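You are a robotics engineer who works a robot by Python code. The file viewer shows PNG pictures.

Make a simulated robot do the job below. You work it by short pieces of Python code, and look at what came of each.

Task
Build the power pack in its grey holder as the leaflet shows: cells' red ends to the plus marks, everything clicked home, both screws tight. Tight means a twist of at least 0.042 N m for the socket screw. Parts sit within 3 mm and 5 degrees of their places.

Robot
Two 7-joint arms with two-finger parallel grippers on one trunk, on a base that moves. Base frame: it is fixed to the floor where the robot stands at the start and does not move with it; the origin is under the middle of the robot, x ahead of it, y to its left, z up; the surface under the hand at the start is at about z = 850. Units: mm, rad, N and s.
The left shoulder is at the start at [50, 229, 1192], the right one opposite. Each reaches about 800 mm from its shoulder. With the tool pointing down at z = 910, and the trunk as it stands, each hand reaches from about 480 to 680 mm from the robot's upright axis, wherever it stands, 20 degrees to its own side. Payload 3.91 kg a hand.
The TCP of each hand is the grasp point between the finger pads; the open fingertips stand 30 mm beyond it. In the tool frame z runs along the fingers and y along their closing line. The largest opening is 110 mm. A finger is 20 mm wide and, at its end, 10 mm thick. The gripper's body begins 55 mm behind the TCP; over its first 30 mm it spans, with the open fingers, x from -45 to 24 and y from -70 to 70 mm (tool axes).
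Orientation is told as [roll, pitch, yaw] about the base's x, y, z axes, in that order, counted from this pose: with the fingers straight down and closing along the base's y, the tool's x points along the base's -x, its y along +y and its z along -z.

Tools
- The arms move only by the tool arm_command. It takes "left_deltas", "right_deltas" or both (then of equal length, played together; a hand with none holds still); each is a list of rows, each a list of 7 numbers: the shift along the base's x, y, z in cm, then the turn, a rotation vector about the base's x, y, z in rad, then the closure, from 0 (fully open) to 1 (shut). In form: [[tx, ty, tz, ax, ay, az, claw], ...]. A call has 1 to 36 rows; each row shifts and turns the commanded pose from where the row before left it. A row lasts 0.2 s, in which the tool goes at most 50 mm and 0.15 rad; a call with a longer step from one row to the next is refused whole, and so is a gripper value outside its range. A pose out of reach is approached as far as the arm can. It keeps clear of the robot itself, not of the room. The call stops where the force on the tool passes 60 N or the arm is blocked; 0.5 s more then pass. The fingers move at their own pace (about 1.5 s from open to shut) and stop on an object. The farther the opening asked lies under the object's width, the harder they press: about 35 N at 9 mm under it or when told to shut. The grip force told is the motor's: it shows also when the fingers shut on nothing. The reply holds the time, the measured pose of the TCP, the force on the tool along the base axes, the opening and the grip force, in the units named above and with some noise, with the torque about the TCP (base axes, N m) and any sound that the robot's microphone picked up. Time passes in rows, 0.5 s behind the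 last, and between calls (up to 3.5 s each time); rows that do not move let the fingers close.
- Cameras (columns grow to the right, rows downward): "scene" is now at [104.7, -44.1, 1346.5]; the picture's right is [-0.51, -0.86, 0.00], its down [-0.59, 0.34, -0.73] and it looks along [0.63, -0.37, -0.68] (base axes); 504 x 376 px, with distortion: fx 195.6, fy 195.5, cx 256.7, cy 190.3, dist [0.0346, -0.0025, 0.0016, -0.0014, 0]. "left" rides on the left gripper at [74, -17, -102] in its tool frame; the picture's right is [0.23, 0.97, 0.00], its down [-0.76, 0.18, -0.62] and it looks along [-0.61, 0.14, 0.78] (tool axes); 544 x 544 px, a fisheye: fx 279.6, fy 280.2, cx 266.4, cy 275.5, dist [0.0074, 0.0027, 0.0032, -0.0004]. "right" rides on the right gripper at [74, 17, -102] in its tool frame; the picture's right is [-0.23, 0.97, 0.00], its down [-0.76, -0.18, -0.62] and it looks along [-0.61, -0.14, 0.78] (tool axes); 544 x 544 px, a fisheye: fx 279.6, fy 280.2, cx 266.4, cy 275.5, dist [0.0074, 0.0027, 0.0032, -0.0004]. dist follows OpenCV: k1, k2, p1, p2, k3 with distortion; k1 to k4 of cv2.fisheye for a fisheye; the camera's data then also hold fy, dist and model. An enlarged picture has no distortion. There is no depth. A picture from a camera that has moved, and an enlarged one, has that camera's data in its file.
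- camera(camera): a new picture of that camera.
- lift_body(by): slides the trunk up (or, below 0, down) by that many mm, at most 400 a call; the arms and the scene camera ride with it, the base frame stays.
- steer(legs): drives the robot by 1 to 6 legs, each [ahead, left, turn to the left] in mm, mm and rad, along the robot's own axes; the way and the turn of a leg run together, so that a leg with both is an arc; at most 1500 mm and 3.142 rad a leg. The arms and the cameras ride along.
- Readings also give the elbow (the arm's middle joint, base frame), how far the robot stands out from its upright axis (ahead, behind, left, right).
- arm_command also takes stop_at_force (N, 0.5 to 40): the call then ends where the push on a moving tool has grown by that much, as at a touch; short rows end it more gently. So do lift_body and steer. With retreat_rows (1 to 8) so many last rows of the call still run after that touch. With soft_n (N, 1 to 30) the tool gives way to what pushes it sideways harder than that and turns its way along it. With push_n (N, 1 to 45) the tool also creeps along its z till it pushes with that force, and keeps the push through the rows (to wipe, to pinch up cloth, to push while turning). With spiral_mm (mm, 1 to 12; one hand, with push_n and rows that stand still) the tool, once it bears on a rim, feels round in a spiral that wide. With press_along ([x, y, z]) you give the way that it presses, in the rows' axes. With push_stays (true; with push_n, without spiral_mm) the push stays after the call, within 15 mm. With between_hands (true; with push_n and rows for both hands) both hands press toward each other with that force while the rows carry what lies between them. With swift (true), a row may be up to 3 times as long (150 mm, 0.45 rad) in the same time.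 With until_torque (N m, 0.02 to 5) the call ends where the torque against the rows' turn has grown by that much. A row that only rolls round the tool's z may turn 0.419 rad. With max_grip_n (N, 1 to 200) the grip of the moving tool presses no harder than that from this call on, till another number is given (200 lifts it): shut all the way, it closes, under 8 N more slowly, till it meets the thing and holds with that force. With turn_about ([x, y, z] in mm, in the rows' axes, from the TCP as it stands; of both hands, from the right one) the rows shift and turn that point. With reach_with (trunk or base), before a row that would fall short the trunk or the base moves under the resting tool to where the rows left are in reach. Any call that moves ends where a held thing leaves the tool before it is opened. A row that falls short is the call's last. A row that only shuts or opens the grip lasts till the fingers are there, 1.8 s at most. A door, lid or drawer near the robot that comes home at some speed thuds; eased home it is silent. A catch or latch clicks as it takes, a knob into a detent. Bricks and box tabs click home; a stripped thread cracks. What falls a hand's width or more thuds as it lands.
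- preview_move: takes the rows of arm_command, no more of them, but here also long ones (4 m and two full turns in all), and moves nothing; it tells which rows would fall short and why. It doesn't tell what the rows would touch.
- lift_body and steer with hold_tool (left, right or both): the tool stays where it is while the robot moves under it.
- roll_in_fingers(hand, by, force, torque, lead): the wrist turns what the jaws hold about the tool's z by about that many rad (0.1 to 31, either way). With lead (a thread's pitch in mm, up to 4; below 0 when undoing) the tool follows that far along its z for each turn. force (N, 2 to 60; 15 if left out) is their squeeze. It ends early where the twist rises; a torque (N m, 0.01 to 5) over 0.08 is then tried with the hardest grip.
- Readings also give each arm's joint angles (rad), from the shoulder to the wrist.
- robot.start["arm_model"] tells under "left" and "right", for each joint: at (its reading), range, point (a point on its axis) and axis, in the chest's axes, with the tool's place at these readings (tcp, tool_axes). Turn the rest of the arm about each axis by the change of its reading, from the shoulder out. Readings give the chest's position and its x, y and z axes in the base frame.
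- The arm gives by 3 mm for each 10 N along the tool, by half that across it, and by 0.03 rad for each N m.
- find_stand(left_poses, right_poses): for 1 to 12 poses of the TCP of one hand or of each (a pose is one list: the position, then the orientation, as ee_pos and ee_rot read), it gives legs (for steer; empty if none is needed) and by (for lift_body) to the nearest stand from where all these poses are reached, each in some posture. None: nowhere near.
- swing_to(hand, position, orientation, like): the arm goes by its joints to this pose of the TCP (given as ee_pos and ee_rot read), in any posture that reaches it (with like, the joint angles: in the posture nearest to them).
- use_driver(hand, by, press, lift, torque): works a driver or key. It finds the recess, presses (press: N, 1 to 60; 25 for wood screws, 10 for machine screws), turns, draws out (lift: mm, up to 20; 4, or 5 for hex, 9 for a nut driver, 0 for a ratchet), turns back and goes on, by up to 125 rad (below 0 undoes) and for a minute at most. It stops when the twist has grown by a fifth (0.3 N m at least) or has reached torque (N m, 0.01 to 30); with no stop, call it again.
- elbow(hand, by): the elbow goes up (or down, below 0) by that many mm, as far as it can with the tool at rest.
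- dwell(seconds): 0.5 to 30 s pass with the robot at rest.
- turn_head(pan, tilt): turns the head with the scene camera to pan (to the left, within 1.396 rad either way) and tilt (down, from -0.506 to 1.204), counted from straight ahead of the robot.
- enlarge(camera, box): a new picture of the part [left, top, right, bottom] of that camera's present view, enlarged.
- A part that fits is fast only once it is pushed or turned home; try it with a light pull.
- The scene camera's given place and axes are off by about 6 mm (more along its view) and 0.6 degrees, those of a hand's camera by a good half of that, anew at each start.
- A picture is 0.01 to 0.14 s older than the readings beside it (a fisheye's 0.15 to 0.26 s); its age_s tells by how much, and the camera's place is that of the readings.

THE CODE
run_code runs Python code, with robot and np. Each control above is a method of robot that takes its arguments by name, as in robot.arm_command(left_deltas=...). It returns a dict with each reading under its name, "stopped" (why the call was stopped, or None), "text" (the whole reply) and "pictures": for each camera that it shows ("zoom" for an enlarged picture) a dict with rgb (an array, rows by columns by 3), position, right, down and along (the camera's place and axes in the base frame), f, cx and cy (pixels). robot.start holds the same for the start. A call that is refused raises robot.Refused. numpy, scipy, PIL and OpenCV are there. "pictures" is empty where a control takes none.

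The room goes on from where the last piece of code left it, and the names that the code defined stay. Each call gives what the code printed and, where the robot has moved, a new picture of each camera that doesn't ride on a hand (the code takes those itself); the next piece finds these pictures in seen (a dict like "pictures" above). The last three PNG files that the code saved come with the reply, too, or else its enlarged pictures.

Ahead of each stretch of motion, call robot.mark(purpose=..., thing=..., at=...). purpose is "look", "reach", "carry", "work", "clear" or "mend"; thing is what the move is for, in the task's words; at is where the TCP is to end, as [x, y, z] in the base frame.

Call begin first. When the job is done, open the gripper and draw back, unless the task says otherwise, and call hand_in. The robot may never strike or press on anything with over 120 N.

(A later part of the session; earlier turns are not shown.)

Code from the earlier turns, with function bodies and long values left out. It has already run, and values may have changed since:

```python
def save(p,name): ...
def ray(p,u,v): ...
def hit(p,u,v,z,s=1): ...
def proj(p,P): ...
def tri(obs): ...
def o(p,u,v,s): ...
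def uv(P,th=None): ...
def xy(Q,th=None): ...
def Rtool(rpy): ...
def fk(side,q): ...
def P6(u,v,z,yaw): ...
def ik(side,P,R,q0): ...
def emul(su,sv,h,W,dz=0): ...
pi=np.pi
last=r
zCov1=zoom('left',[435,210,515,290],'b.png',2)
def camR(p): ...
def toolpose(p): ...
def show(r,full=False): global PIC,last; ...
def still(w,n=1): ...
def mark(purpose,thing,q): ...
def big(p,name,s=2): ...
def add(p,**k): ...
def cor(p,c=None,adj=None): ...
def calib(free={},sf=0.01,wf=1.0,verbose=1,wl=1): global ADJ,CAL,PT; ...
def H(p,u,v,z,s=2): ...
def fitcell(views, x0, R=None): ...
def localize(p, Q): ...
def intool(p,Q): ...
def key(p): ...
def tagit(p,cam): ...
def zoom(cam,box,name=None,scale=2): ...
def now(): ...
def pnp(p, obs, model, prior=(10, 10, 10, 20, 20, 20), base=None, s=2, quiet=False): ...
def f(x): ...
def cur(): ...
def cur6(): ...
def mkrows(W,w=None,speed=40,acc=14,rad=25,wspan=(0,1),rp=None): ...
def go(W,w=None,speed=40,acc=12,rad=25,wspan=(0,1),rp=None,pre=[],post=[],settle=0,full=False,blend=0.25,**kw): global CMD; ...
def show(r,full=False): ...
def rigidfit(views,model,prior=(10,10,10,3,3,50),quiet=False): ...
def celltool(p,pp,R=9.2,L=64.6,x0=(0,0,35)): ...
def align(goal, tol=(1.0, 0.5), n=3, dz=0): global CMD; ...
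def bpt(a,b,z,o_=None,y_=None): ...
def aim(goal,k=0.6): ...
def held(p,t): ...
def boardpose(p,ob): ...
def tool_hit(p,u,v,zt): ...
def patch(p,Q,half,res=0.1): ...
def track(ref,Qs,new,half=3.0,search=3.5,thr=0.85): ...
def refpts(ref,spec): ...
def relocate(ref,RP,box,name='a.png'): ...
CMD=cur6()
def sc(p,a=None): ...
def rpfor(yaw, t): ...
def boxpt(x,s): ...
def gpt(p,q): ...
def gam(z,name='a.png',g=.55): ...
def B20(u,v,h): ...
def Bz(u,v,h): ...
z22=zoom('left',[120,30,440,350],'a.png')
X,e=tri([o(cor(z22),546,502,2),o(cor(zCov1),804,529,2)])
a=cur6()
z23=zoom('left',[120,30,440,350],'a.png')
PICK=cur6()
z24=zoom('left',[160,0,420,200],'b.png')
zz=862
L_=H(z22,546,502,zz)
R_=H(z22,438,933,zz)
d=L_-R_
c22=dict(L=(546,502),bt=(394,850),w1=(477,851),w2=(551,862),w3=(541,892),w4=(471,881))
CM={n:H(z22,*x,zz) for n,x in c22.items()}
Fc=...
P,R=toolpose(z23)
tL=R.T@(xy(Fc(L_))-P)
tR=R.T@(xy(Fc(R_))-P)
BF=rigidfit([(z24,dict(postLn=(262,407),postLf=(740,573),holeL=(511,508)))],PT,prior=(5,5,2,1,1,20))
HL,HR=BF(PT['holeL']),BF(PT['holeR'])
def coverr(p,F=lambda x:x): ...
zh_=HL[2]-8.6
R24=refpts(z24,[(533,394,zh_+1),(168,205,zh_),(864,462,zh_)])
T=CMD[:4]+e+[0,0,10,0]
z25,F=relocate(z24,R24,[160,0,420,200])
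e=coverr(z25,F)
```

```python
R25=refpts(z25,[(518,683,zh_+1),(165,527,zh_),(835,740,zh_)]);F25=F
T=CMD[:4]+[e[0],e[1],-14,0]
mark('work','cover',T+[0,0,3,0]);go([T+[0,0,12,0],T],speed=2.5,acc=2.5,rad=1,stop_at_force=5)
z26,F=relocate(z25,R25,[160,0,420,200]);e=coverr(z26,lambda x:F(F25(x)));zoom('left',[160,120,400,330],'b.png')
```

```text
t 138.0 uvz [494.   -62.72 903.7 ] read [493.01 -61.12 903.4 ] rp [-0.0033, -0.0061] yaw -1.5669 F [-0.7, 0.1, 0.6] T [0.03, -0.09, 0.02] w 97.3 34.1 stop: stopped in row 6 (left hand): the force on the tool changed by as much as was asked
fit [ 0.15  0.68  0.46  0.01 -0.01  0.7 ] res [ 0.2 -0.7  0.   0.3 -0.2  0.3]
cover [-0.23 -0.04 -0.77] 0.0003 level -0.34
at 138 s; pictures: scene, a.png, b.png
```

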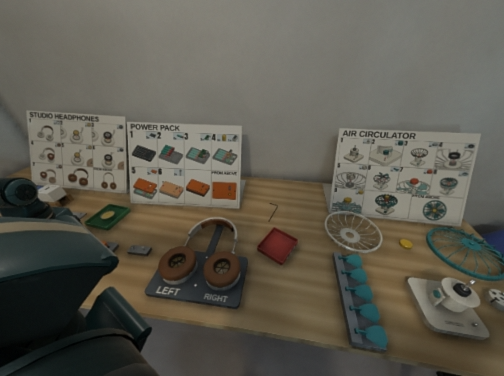

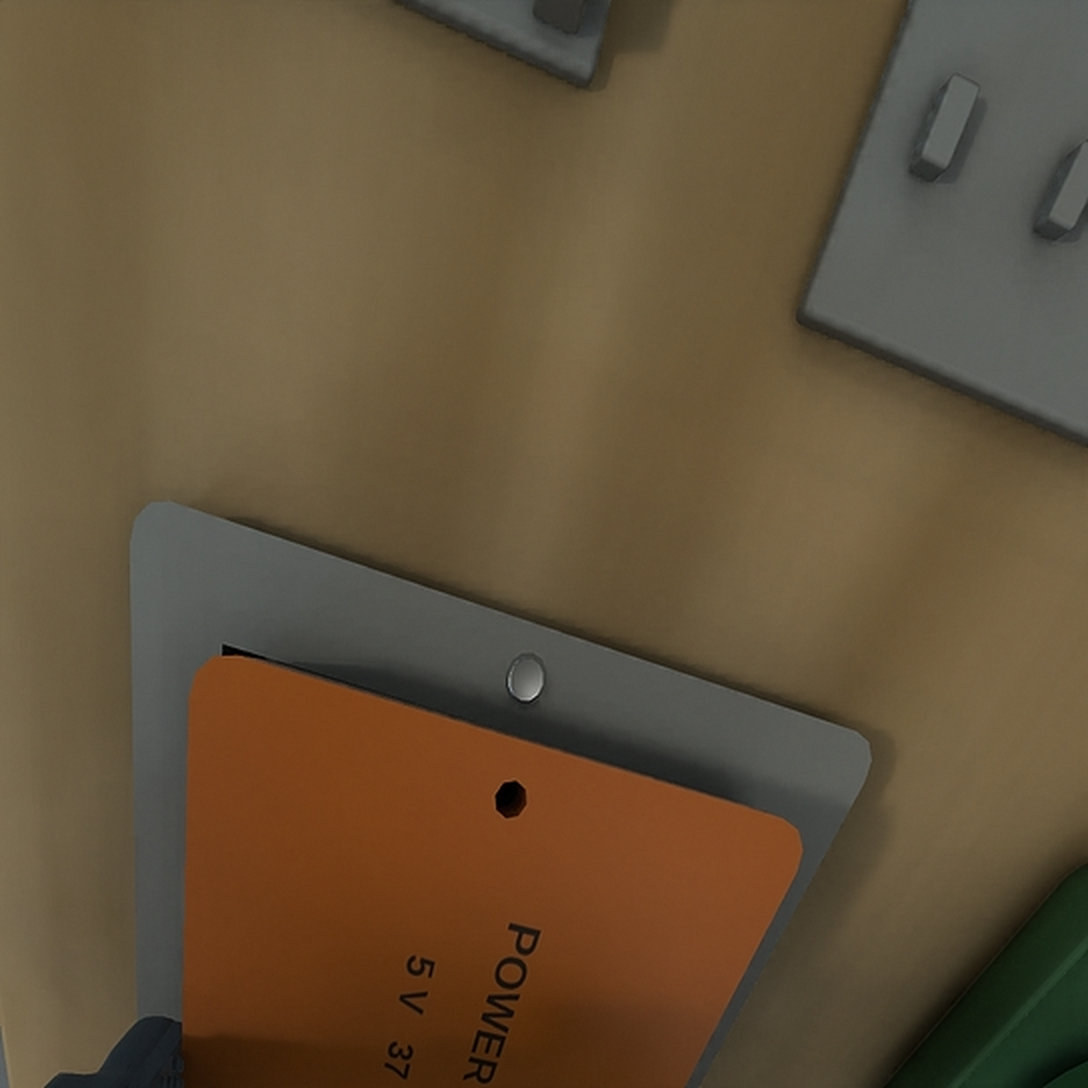

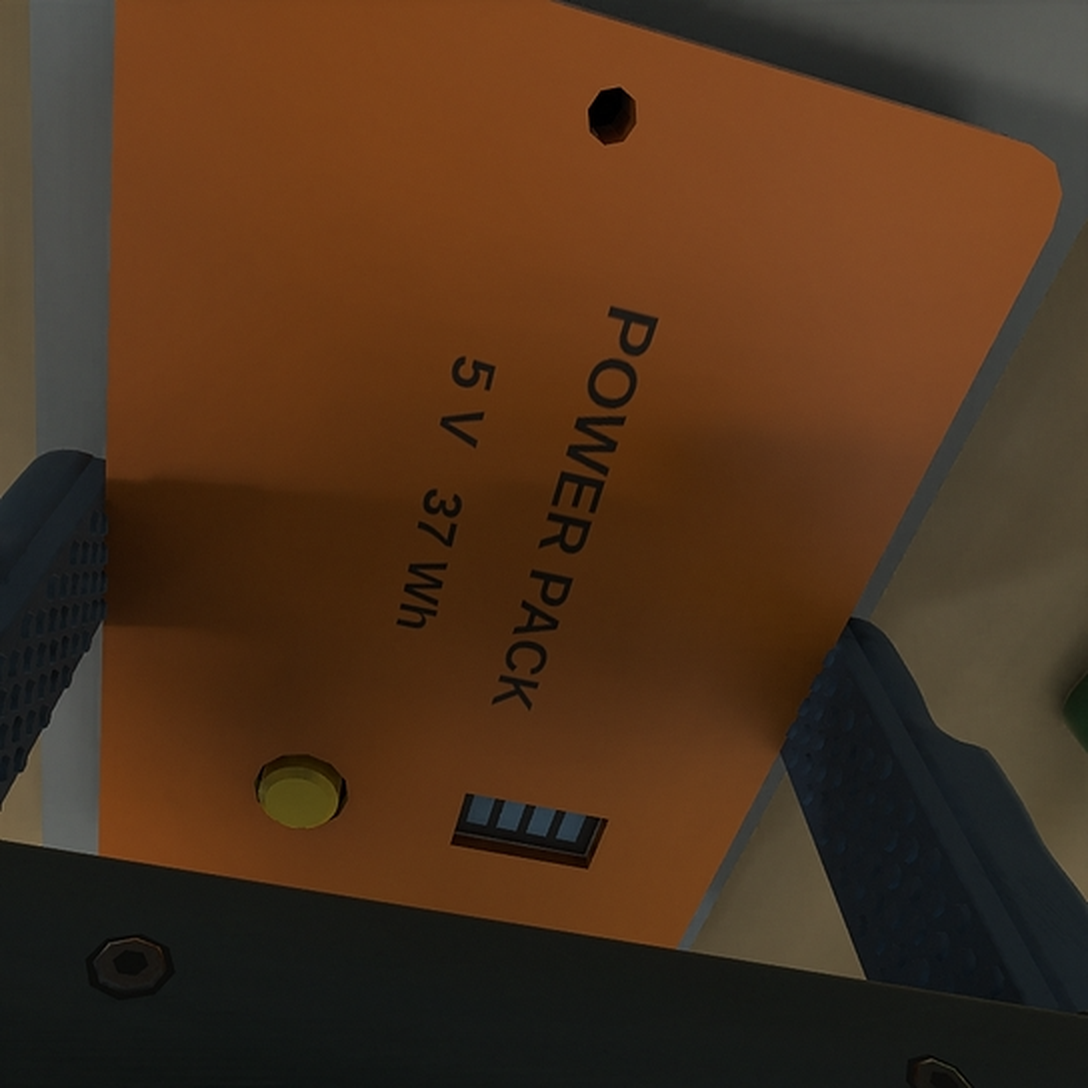

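```python
T=CMD[:4]+[0,0,-11,0]
mark('work','cover',T+[0,0,10,0]);go([T],speed=2,acc=2,stop_at_force=24)
z26,F=relocate(z25,R25,[160,0,420,200],None);e=coverr(z26,lambda x:F(F25(x)));zoom('left',[160,120,400,330],'b.png')
```

```text
t 139.9 uvz [494.18 -62.65 903.56] read [493.25 -60.91 903.3 ] rp [-0.0022, -0.0041] yaw -1.5694 F [-1.5, 0.9, 5.3] T [-0.08, -0.05, -0.12] w 97.3 35.5 stop: stopped in row 6 (left hand): the force on the tool changed by as much as was asked
fit [ 0.15  0.51  0.43  0.   -0.01  0.77] res [ 0.1 -0.2  0.1  0.1 -0.2  0. ]
cover [-0.43 -0.32 -0.66] 0.0029 level -0.08
at 140 s; pictures: scene, b.png
```

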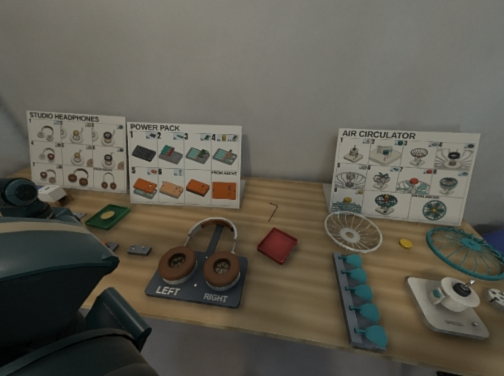

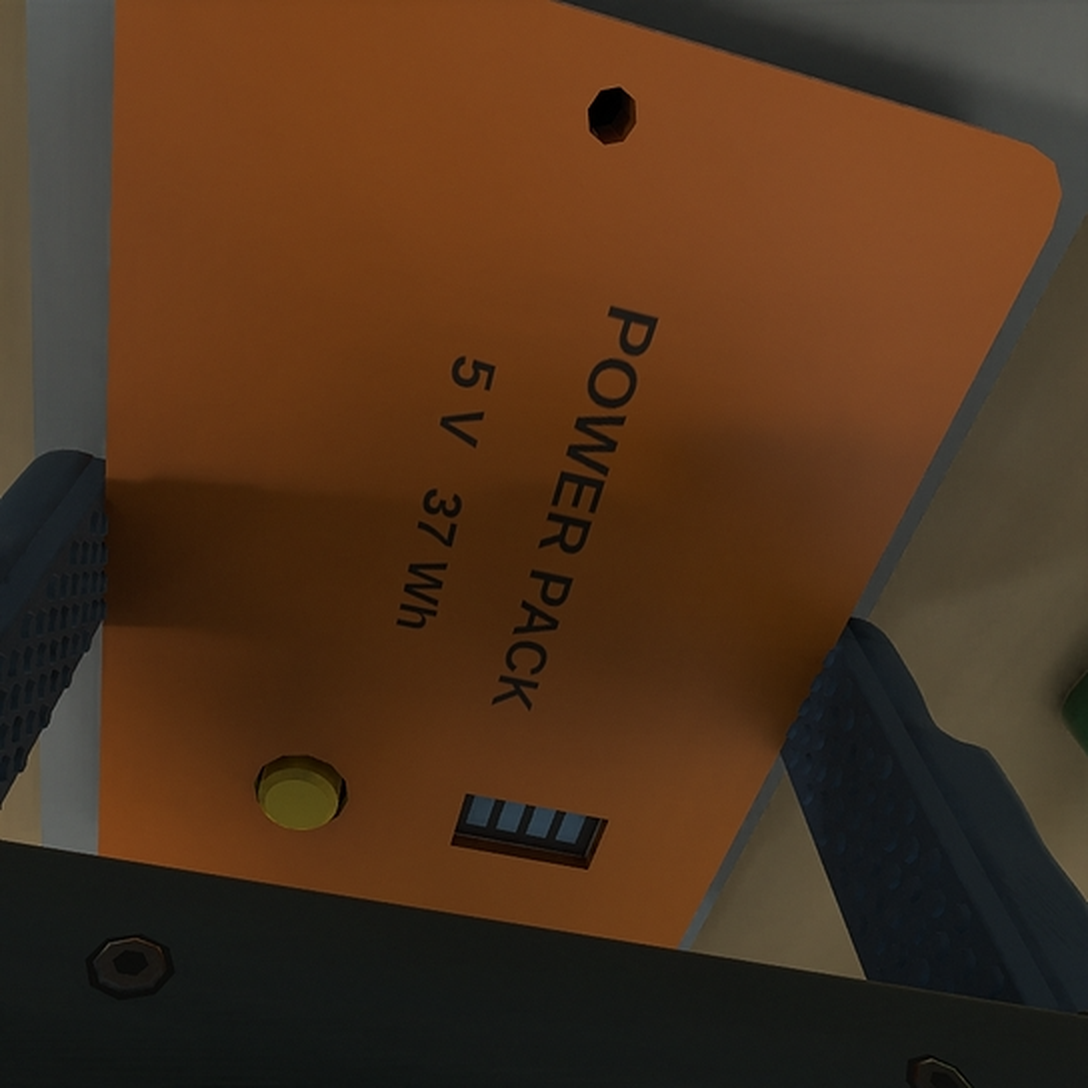

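```python
gam(zoom('scene',[85,222,145,267]),'a.png',.7)
```

```text
at 140 s; pictures: a.png
```

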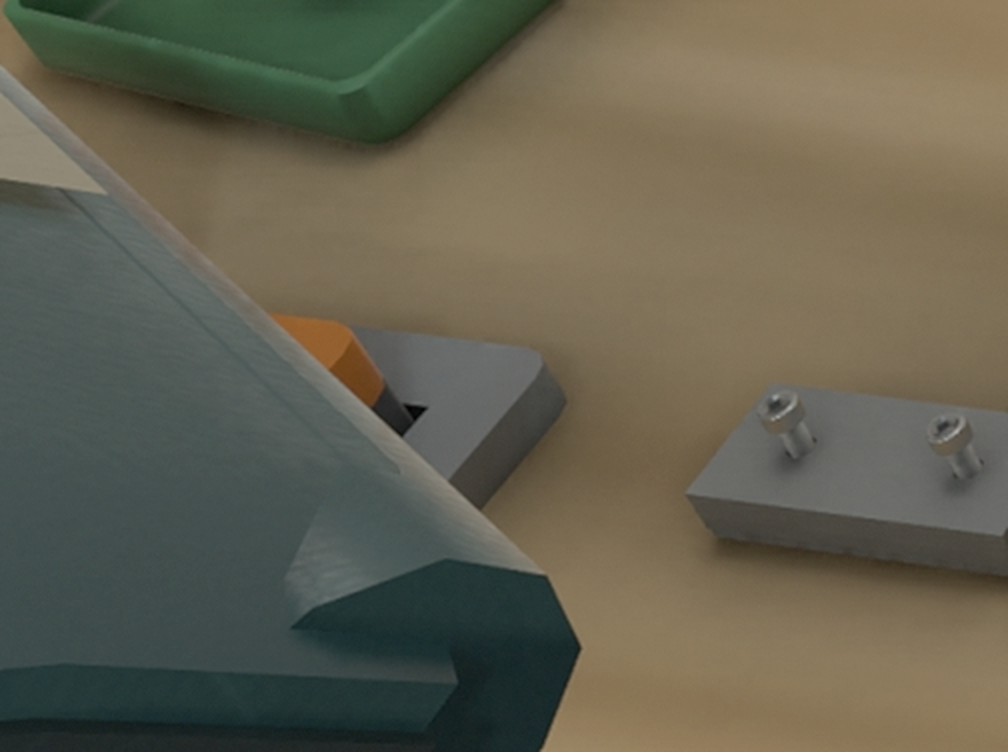

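```python
T=CMD[:4]+[0,0,3.2,0]
mark('work','cover',T);go([T],speed=1.6,acc=1.6,settle=3,blend=0)
z26,F=relocate(z25,R25,[160,0,420,200],None);e=coverr(z26,lambda x:F(F25(x)));zoom('left',[160,120,400,330],'b.png');gam(zoom('scene',[85,222,145,267]),'a.png',.7);
```

```text
t 141.2 uvz [492.55 -61.02 904.75] read [493.89 -62.15 904.3 ] rp [-0.0045, -0.0044] yaw -1.5685 F [-0.5, -0.9, -0.5] T [-0.02, 0.01, 0.02] w 97.3 34.9 stop: None
    ['left_mean force: [-0.04, -0.17, -0.75]']
    err [-1.17  1.77 -2.01] [-0.26 -4.65 -0.93]
fit [-1.16  2.23  0.78  0.01 -0.03 -1.65] res [ 0.2 -0.4  0.1  0.2 -0.3  0. ]
cover [-0.25 -0.23 -1.51] -0.0004 level -0.13
at 141 s; pictures: scene, b.png, a.png
```

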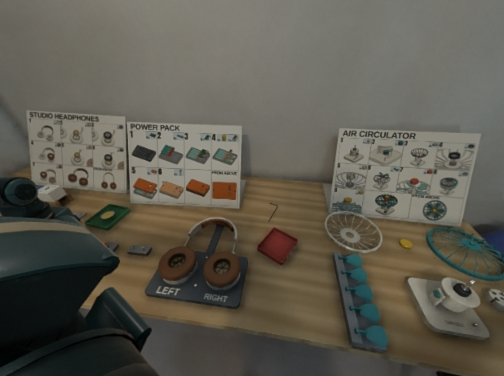

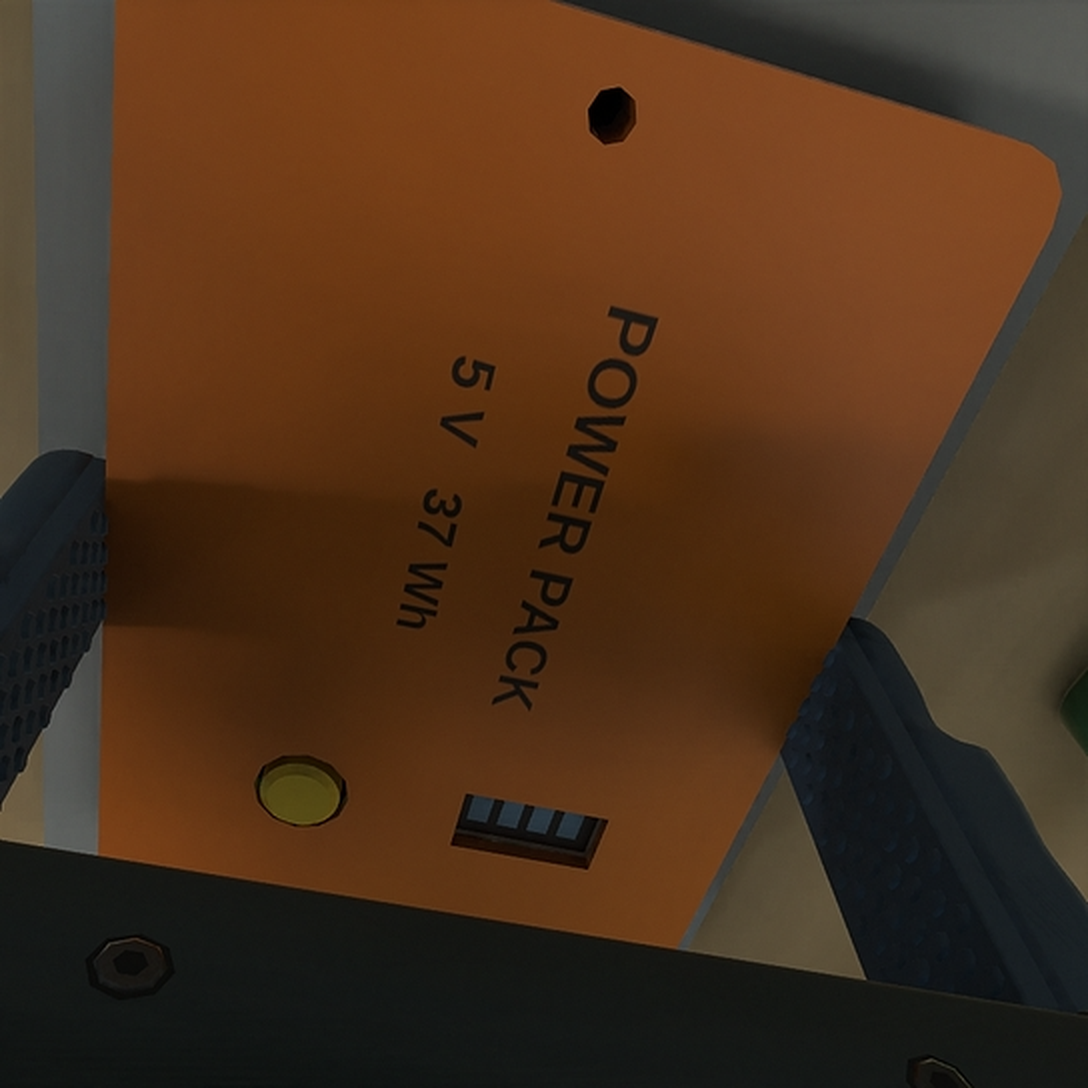

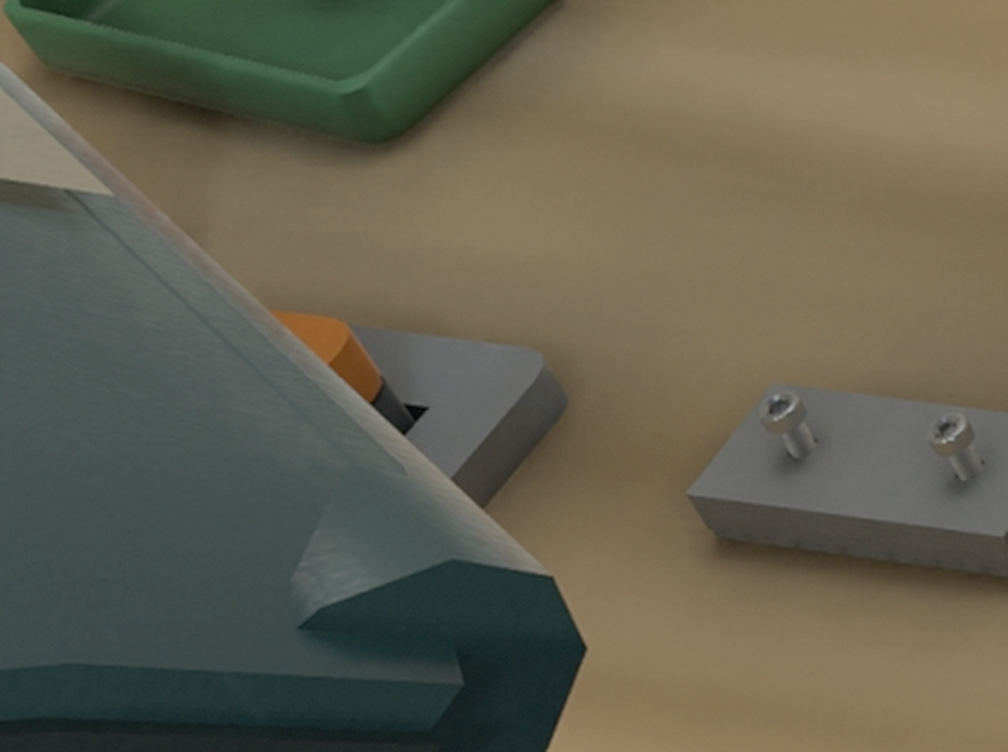

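```python
T=CMD[:4]+[-0.1,-0.1,6.5,0]
mark('work','cover',T);go([T],speed=4,acc=3,blend=0)
T=CMD[:4].copy();T[2]=888
mark('work','cover',[T[0],T[1],903]);go([T],speed=3,acc=3,stop_at_force=38)
z26,F=relocate(z25,R25,[160,0,420,200],None);e=coverr(z26,lambda x:F(F25(x)));zoom('left',[160,120,400,330],'b.png');gam(zoom('scene',[85,222,145,267]),'a.png',.7);
```

```text
t 142.1 uvz [493.09 -62.09 911.85] read [492.41 -61.48 911.5 ] rp [-0.0039, -0.0029] yaw -1.5677 F [-0.1, -0.2, -0.1] T [-0.03, 0.02, 0.0] w 97.3 34.6 stop: None
    err [-0.53  0.81 -1.41] [ 0.6  -4.05  0.57]
t 144.4 uvz [494.06 -64.29 900.93] read [493.13 -63.68 901.9 ] rp [-0.003, 0.0016] yaw -1.5681 F [-4.6, 2.8, 35.5] T [0.16, 0.08, -0.07] w 97.5 35.0 stop: None
fit [ 0.15 -0.27 -0.42 -0.    0.01 -0.  ] res [ 0.  -0.1 -0.1  0.   0.1  0.1]
cover [-0.35  0.4   1.13] 0.0008 level 0.63
at 144 s; pictures: scene, b.png, a.png
```

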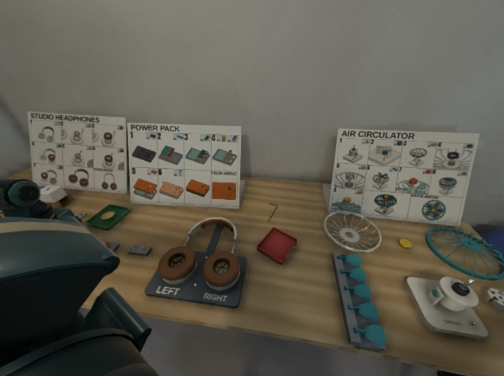

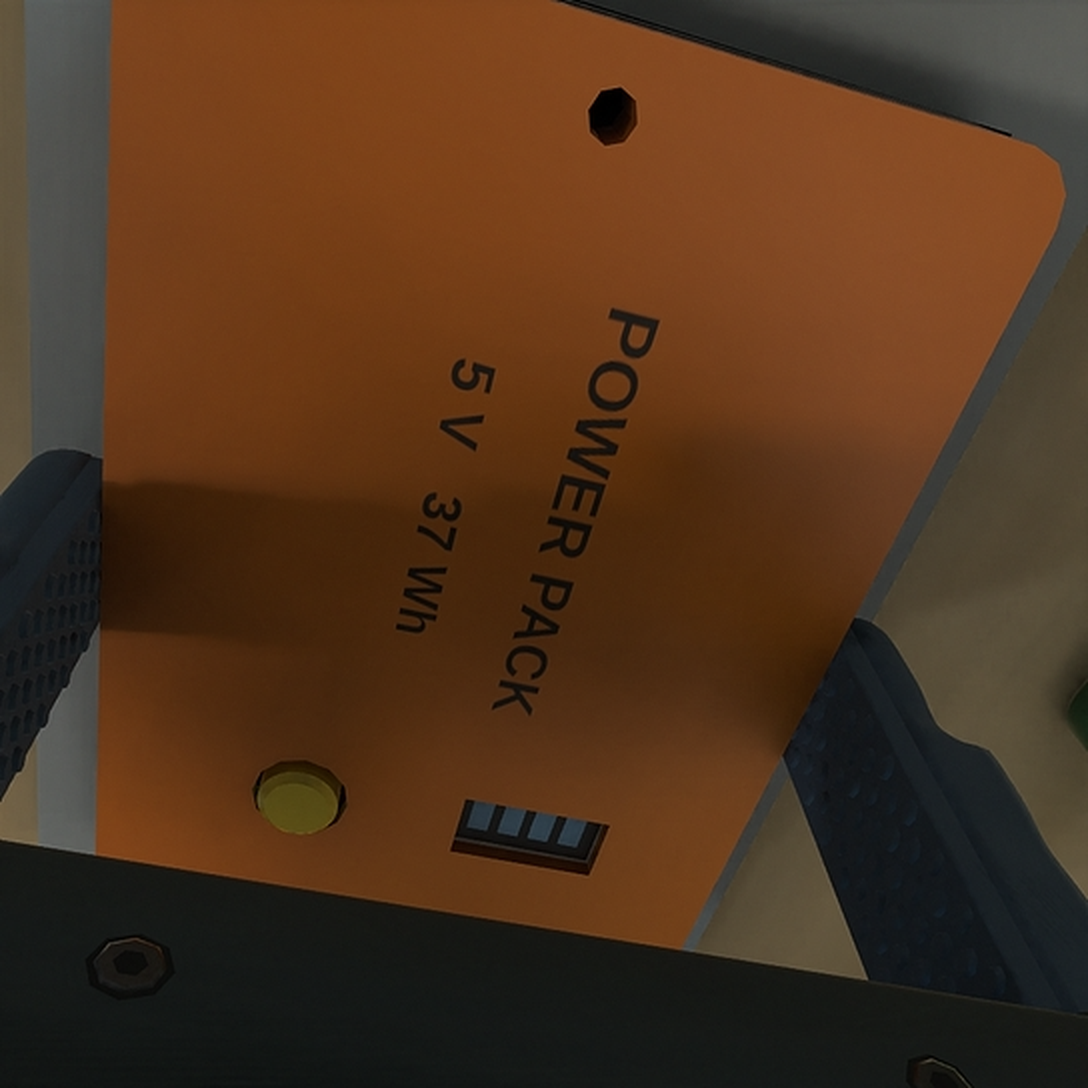

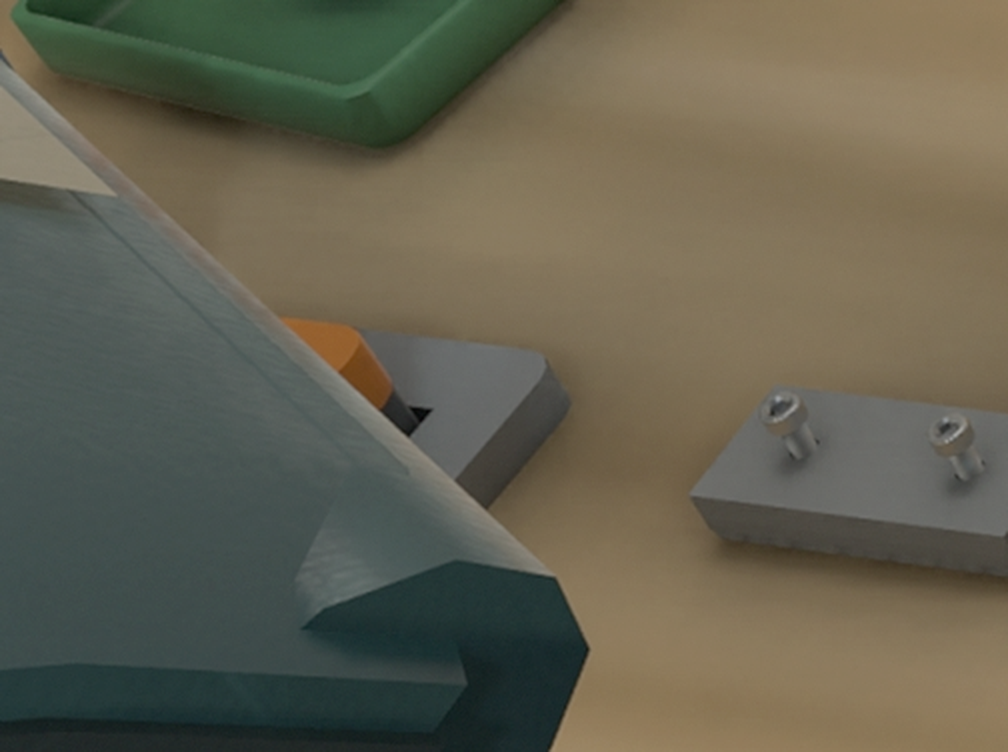

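```python
mark('clear','cover',[CMD[0],CMD[1],901])
go([CMD[:4]+[0,0,12.5,0]],speed=8,acc=7,post=still(108),blend=0)
S1=PT['s1'];print(S1,PT['s2'])
T=(S1[0],S1[1],914,0)
W=[(CMD[0],CMD[1],945,CMD[3]),(T[0],T[1],945,-.1),T]
mark('reach','first screw',T);go(W,w=18,wspan=(.25,1),rad=15,settle=3,rp=(0.002,0.001),full=True)
z27=zoom('left',[205,130,325,250],'a.png');z28=zoom('left',[330,90,520,300],'b.png');big(PIC,'c.png')
```

```text
t 145.4 uvz [493.84 -62.83 898.53] read [493.76 -62.86 899.3 ] rp [-0.0002, 0.0022] yaw -1.567 F [0.2, 0.2, 0.2] T [0.01, 0.03, 0.02] w 108.4 0.1 stop: None
    err [ 0.21  0.06 -1.97] [ 1.24 -0.43  5.69]
[ 542.33 -208.17  873.01] [ 541.97 -240.41  873.01]
t 149.0 uvz [ 543.07 -208.25  911.77] read [ 542.86 -207.73  913.3 ] rp [0.0009, 0.0047] yaw 0.0018 F [0.3, 0.6, -0.3] T [-0.01, -0.01, -0.02] w 18.1 0.0 stop: None
    ['left_mean force: [0.19, -0.45, -0.04]', "left joints allow a turn about the tool's z of: [3.316, -2.618]"]
    q [1.374, 1.997, -1.766, 1.909, 1.524, -1.196, 0.374] elbow [ 277.64 -126.66 1216.5 ] chest [-149.5, -607.1, 1196.6]
    err [ 0.73 -0.07 -2.23] [ 1.75 -1.05  3.69]
at 149 s; pictures: scene, a.png, b.png, c.png
```

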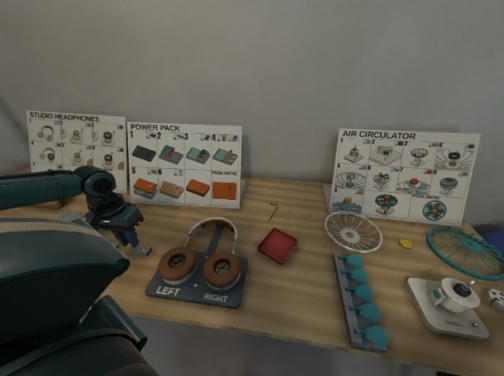

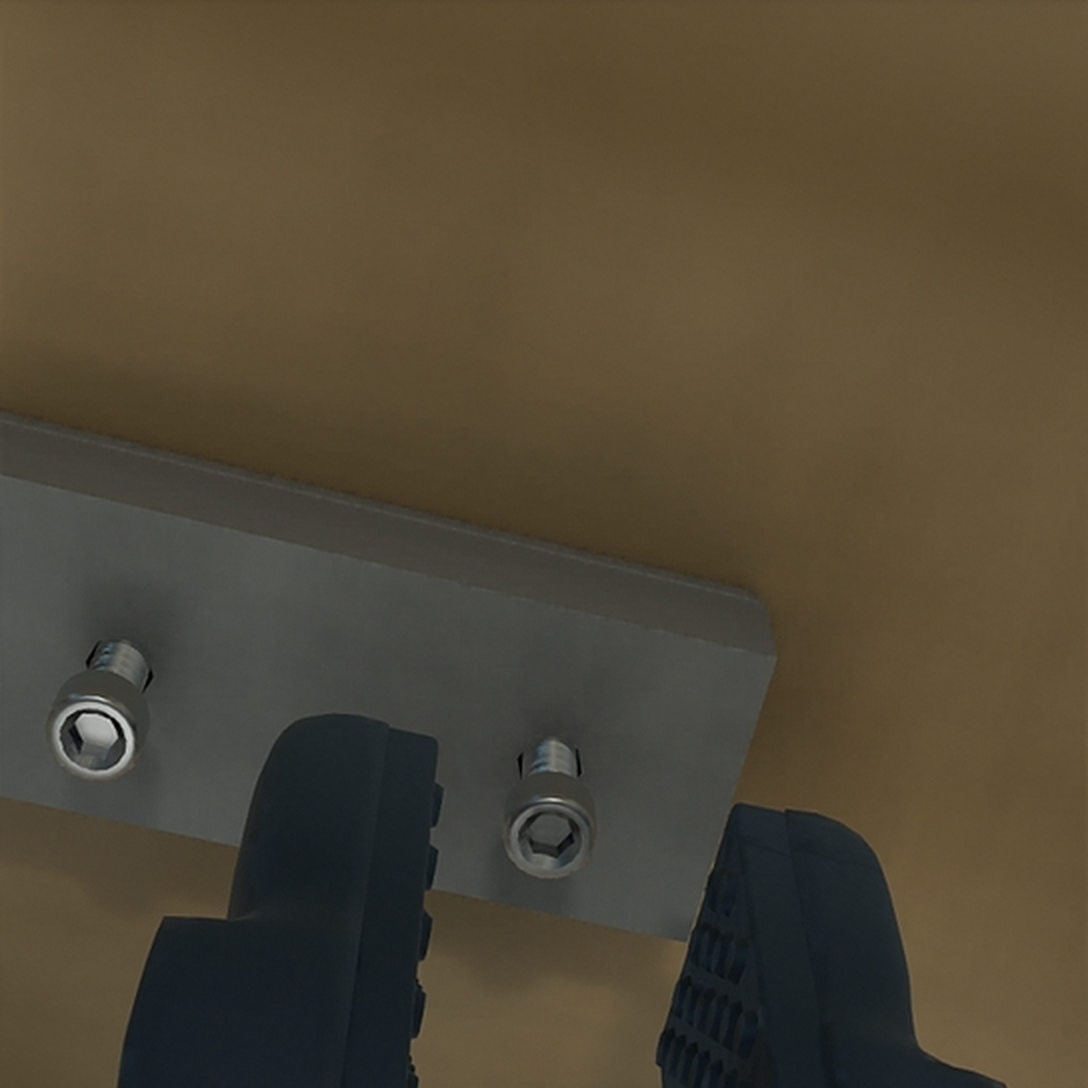

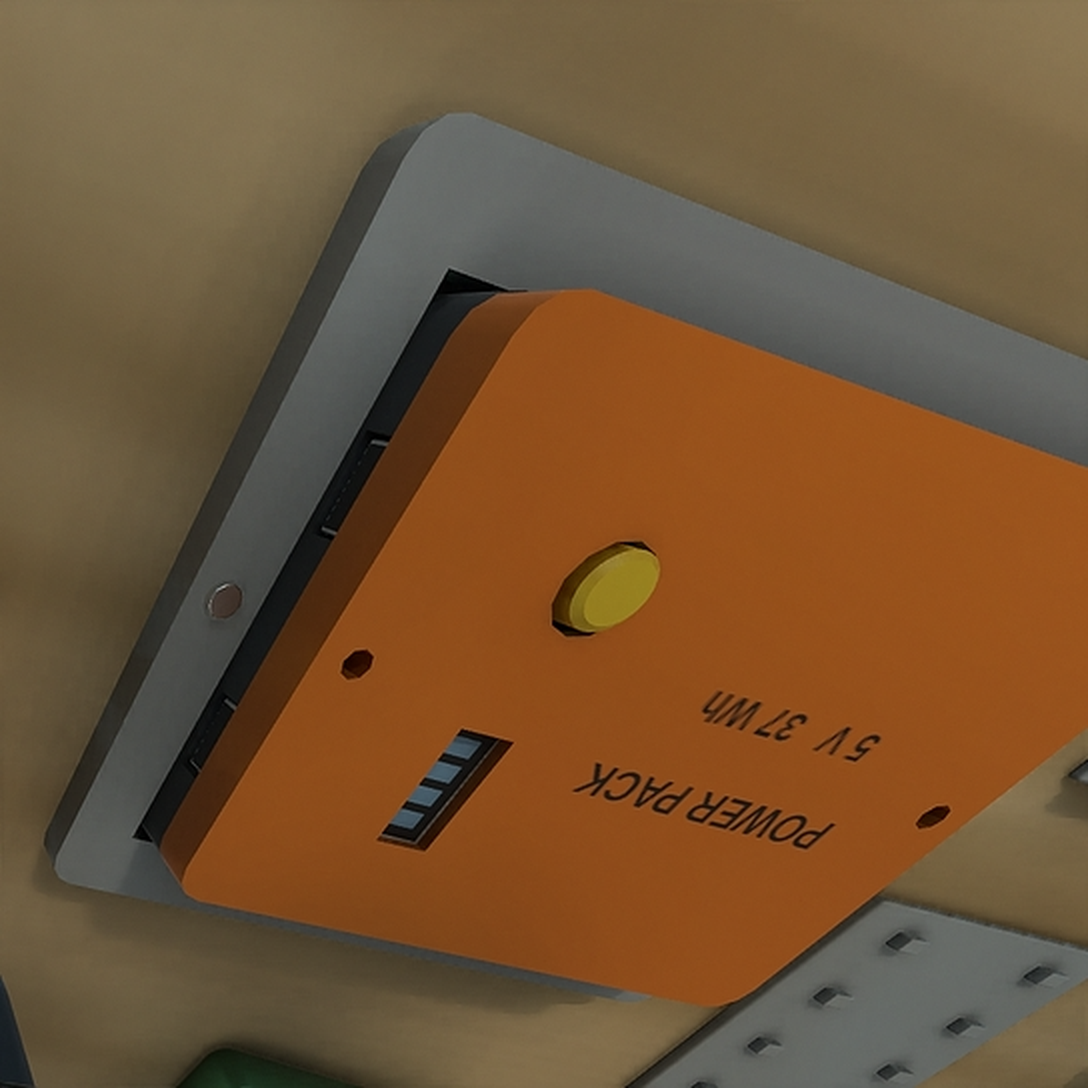

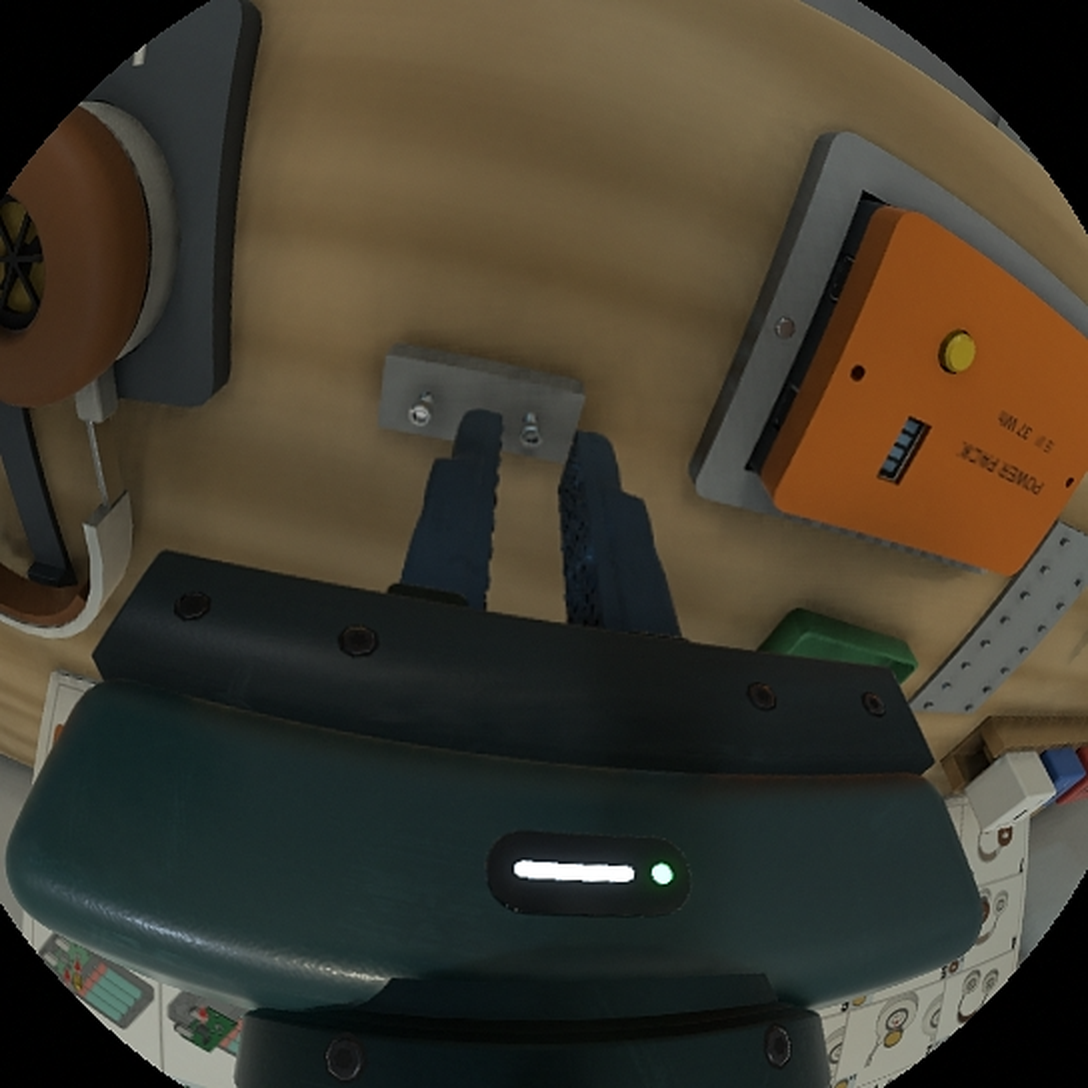

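```python
SF=rigidfit([(z27,dict(s1=(549,838),s2=(94,739),k2=(777,657))),(z28,dict(rivR=(225,600),pockRn=(449,268)))],PT,prior=(5,5,3,1.5,1.5,10))
S1=SF(PT['s1']);S2=SF(PT['s2']);d=S1-held(z27,(0,0,26.4));print(S1,d)
zk_=SF(PT['k2'])[2];ZC=SF(PT['holeR'])[2]+12.5
CHR=H(z28,357,664,ZC);CHL=H(z28,933,816,ZC);print(CHR,CHL,np.linalg.norm(CHL-CHR))
R27=refpts(z27,[(549,838,S1[2]),(94,739,S1[2]),(777,657,zk_),(758,596,zk_-10)])
T=CMD[:4]+np.r_[d,0]
mark('reach','first screw',T);go([T],speed=5,acc=4,settle=3,blend=0)
z29,F=relocate(z27,R27,[195,145,315,265]);print(F(S1)-held(z29,(0,0,26.4)))
```

```text
fit [ 0.32 -0.4  -0.01 -0.04  0.04  4.03] res [ 2.2 -0.2 -0.2 -0.4 -0.9  1.2 -0.8 -0.   0.3 -0.3]
[ 542.76 -208.44  872.99] [ -0.19  -0.22 -12.38]
[ 494.28 -125.83  880.88] [494.56  -0.21 880.88] 125.62277551923205
t 150.3 uvz [ 544.77 -209.48  900.14] read [ 542.9  -208.58  898.7 ] rp [0.0005, 0.0036] yaw 0.0014 F [-0.8, 1.0, 0.5] T [-0.04, 0.0, 0.01] w 18.1 0.0 stop: None
    ['left_mean force: [-0.01, 0.07, 0.12]']
    err [ 2.44 -1.07 -0.93] [ 1.   -1.21  1.72]
fit [ 1.26 -0.76  0.56  0.08 -0.09  4.51] res [ 0.2 -0.1  0.2  1.7 -0.5 -1.5]
[-0.67  0.3  -0.19]
at 150 s; pictures: scene, a.png
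```

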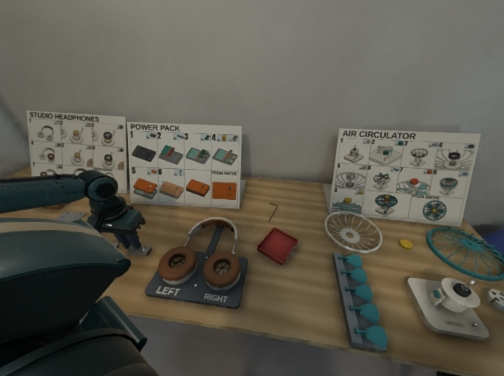

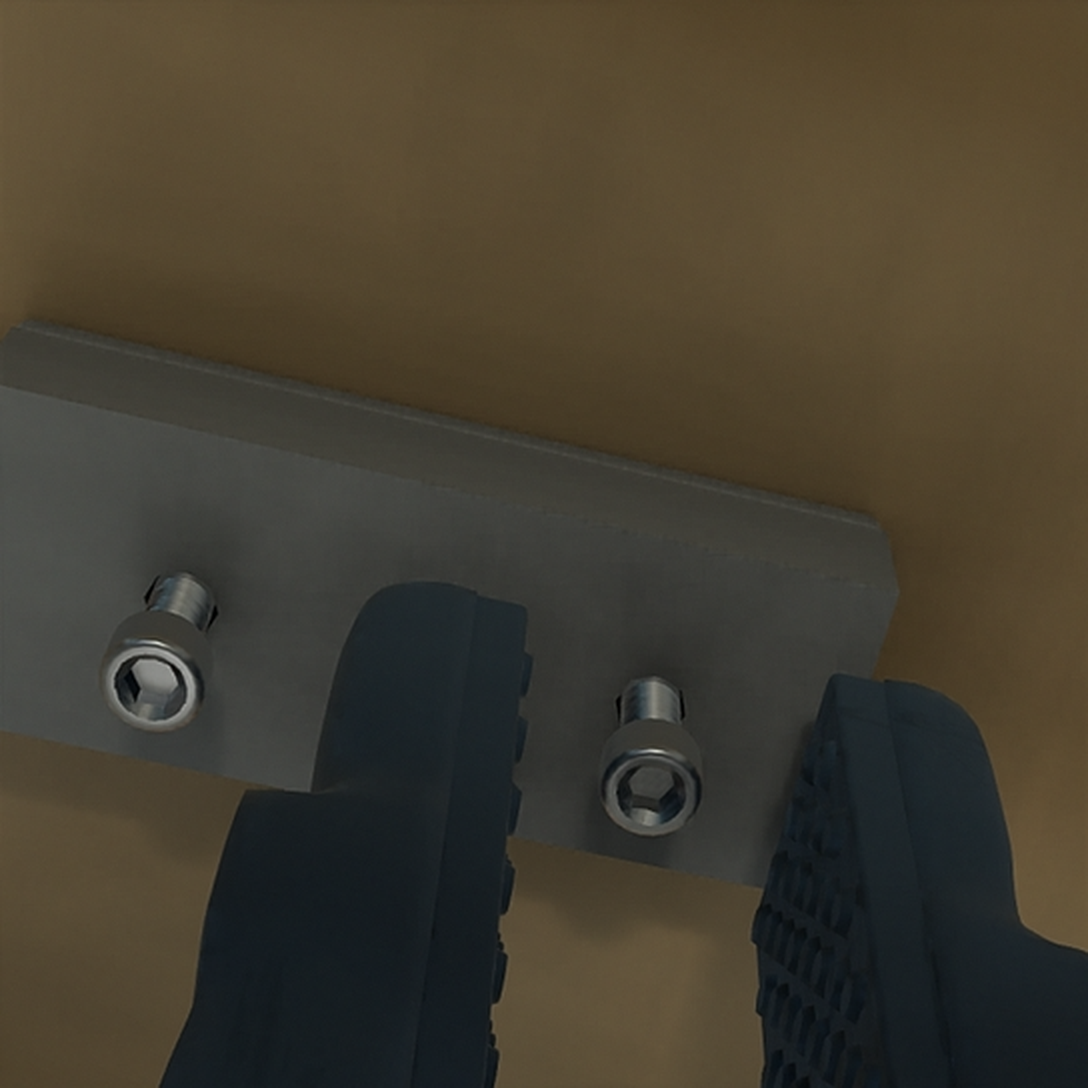

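```python
T=CMD[:4]+[-0.55,0.25,-0.3,0]
mark('reach','first screw',T);go([T],settle=1,post=still(0),blend=0,max_grip_n=25)
z30=zoom('left',[220,170,310,260],'a.png');PICK=cur6()
assert last['left_grip_width']>4.5
T=(CHL[0]-.6,CHL[1],ZC+30+17+9,0)
mark('carry','first screw',T);go([(CMD[0],CMD[1],950,0),(T[0],T[1],950,0),T],rad=20,acc=8,settle=3,full=True)
z31=zoom('left',[220,150,310,240],'b.png');z32=zoom('left',[30,60,330,300],'c.png')
```

```text
t 151.9 uvz [ 542.51 -207.09  901.43] read [ 542.7  -207.36  900.4 ] rp [0.0001, 0.0037] yaw 0.0004 F [0.4, -0.7, 0.1] T [0.03, 0.02, 0.01] w 5.6 21.3 stop: None
    ['left_mean force: [-0.13, 0.23, -0.05]']
    err [0.73 1.07 0.67] [-0.03 -1.64  1.74]
t 154.8 uvz [494.68  -0.23 934.78] read [494.38   0.81 937.1 ] rp [-0.001, 0.0027] yaw -0.0003 F [0.2, 0.3, -0.1] T [0.02, -0.01, 0.0] w 5.6 21.2 stop: None
    ['left_mean force: [-0.01, -0.45, -0.47]', "left joints allow a turn about the tool's z of: [2.618, -3.316]"]
    q [1.468, 2.136, -1.791, 1.332, 1.698, -1.29, -0.368] elbow [ 234.28 -124.2  1206.3 ] chest [-149.5, -607.1, 1196.3]
    err [ 0.72 -0.02 -2.1 ] [-0.27 -2.74  0.83]
at 155 s; pictures: scene, a.png, b.png, c.png
```

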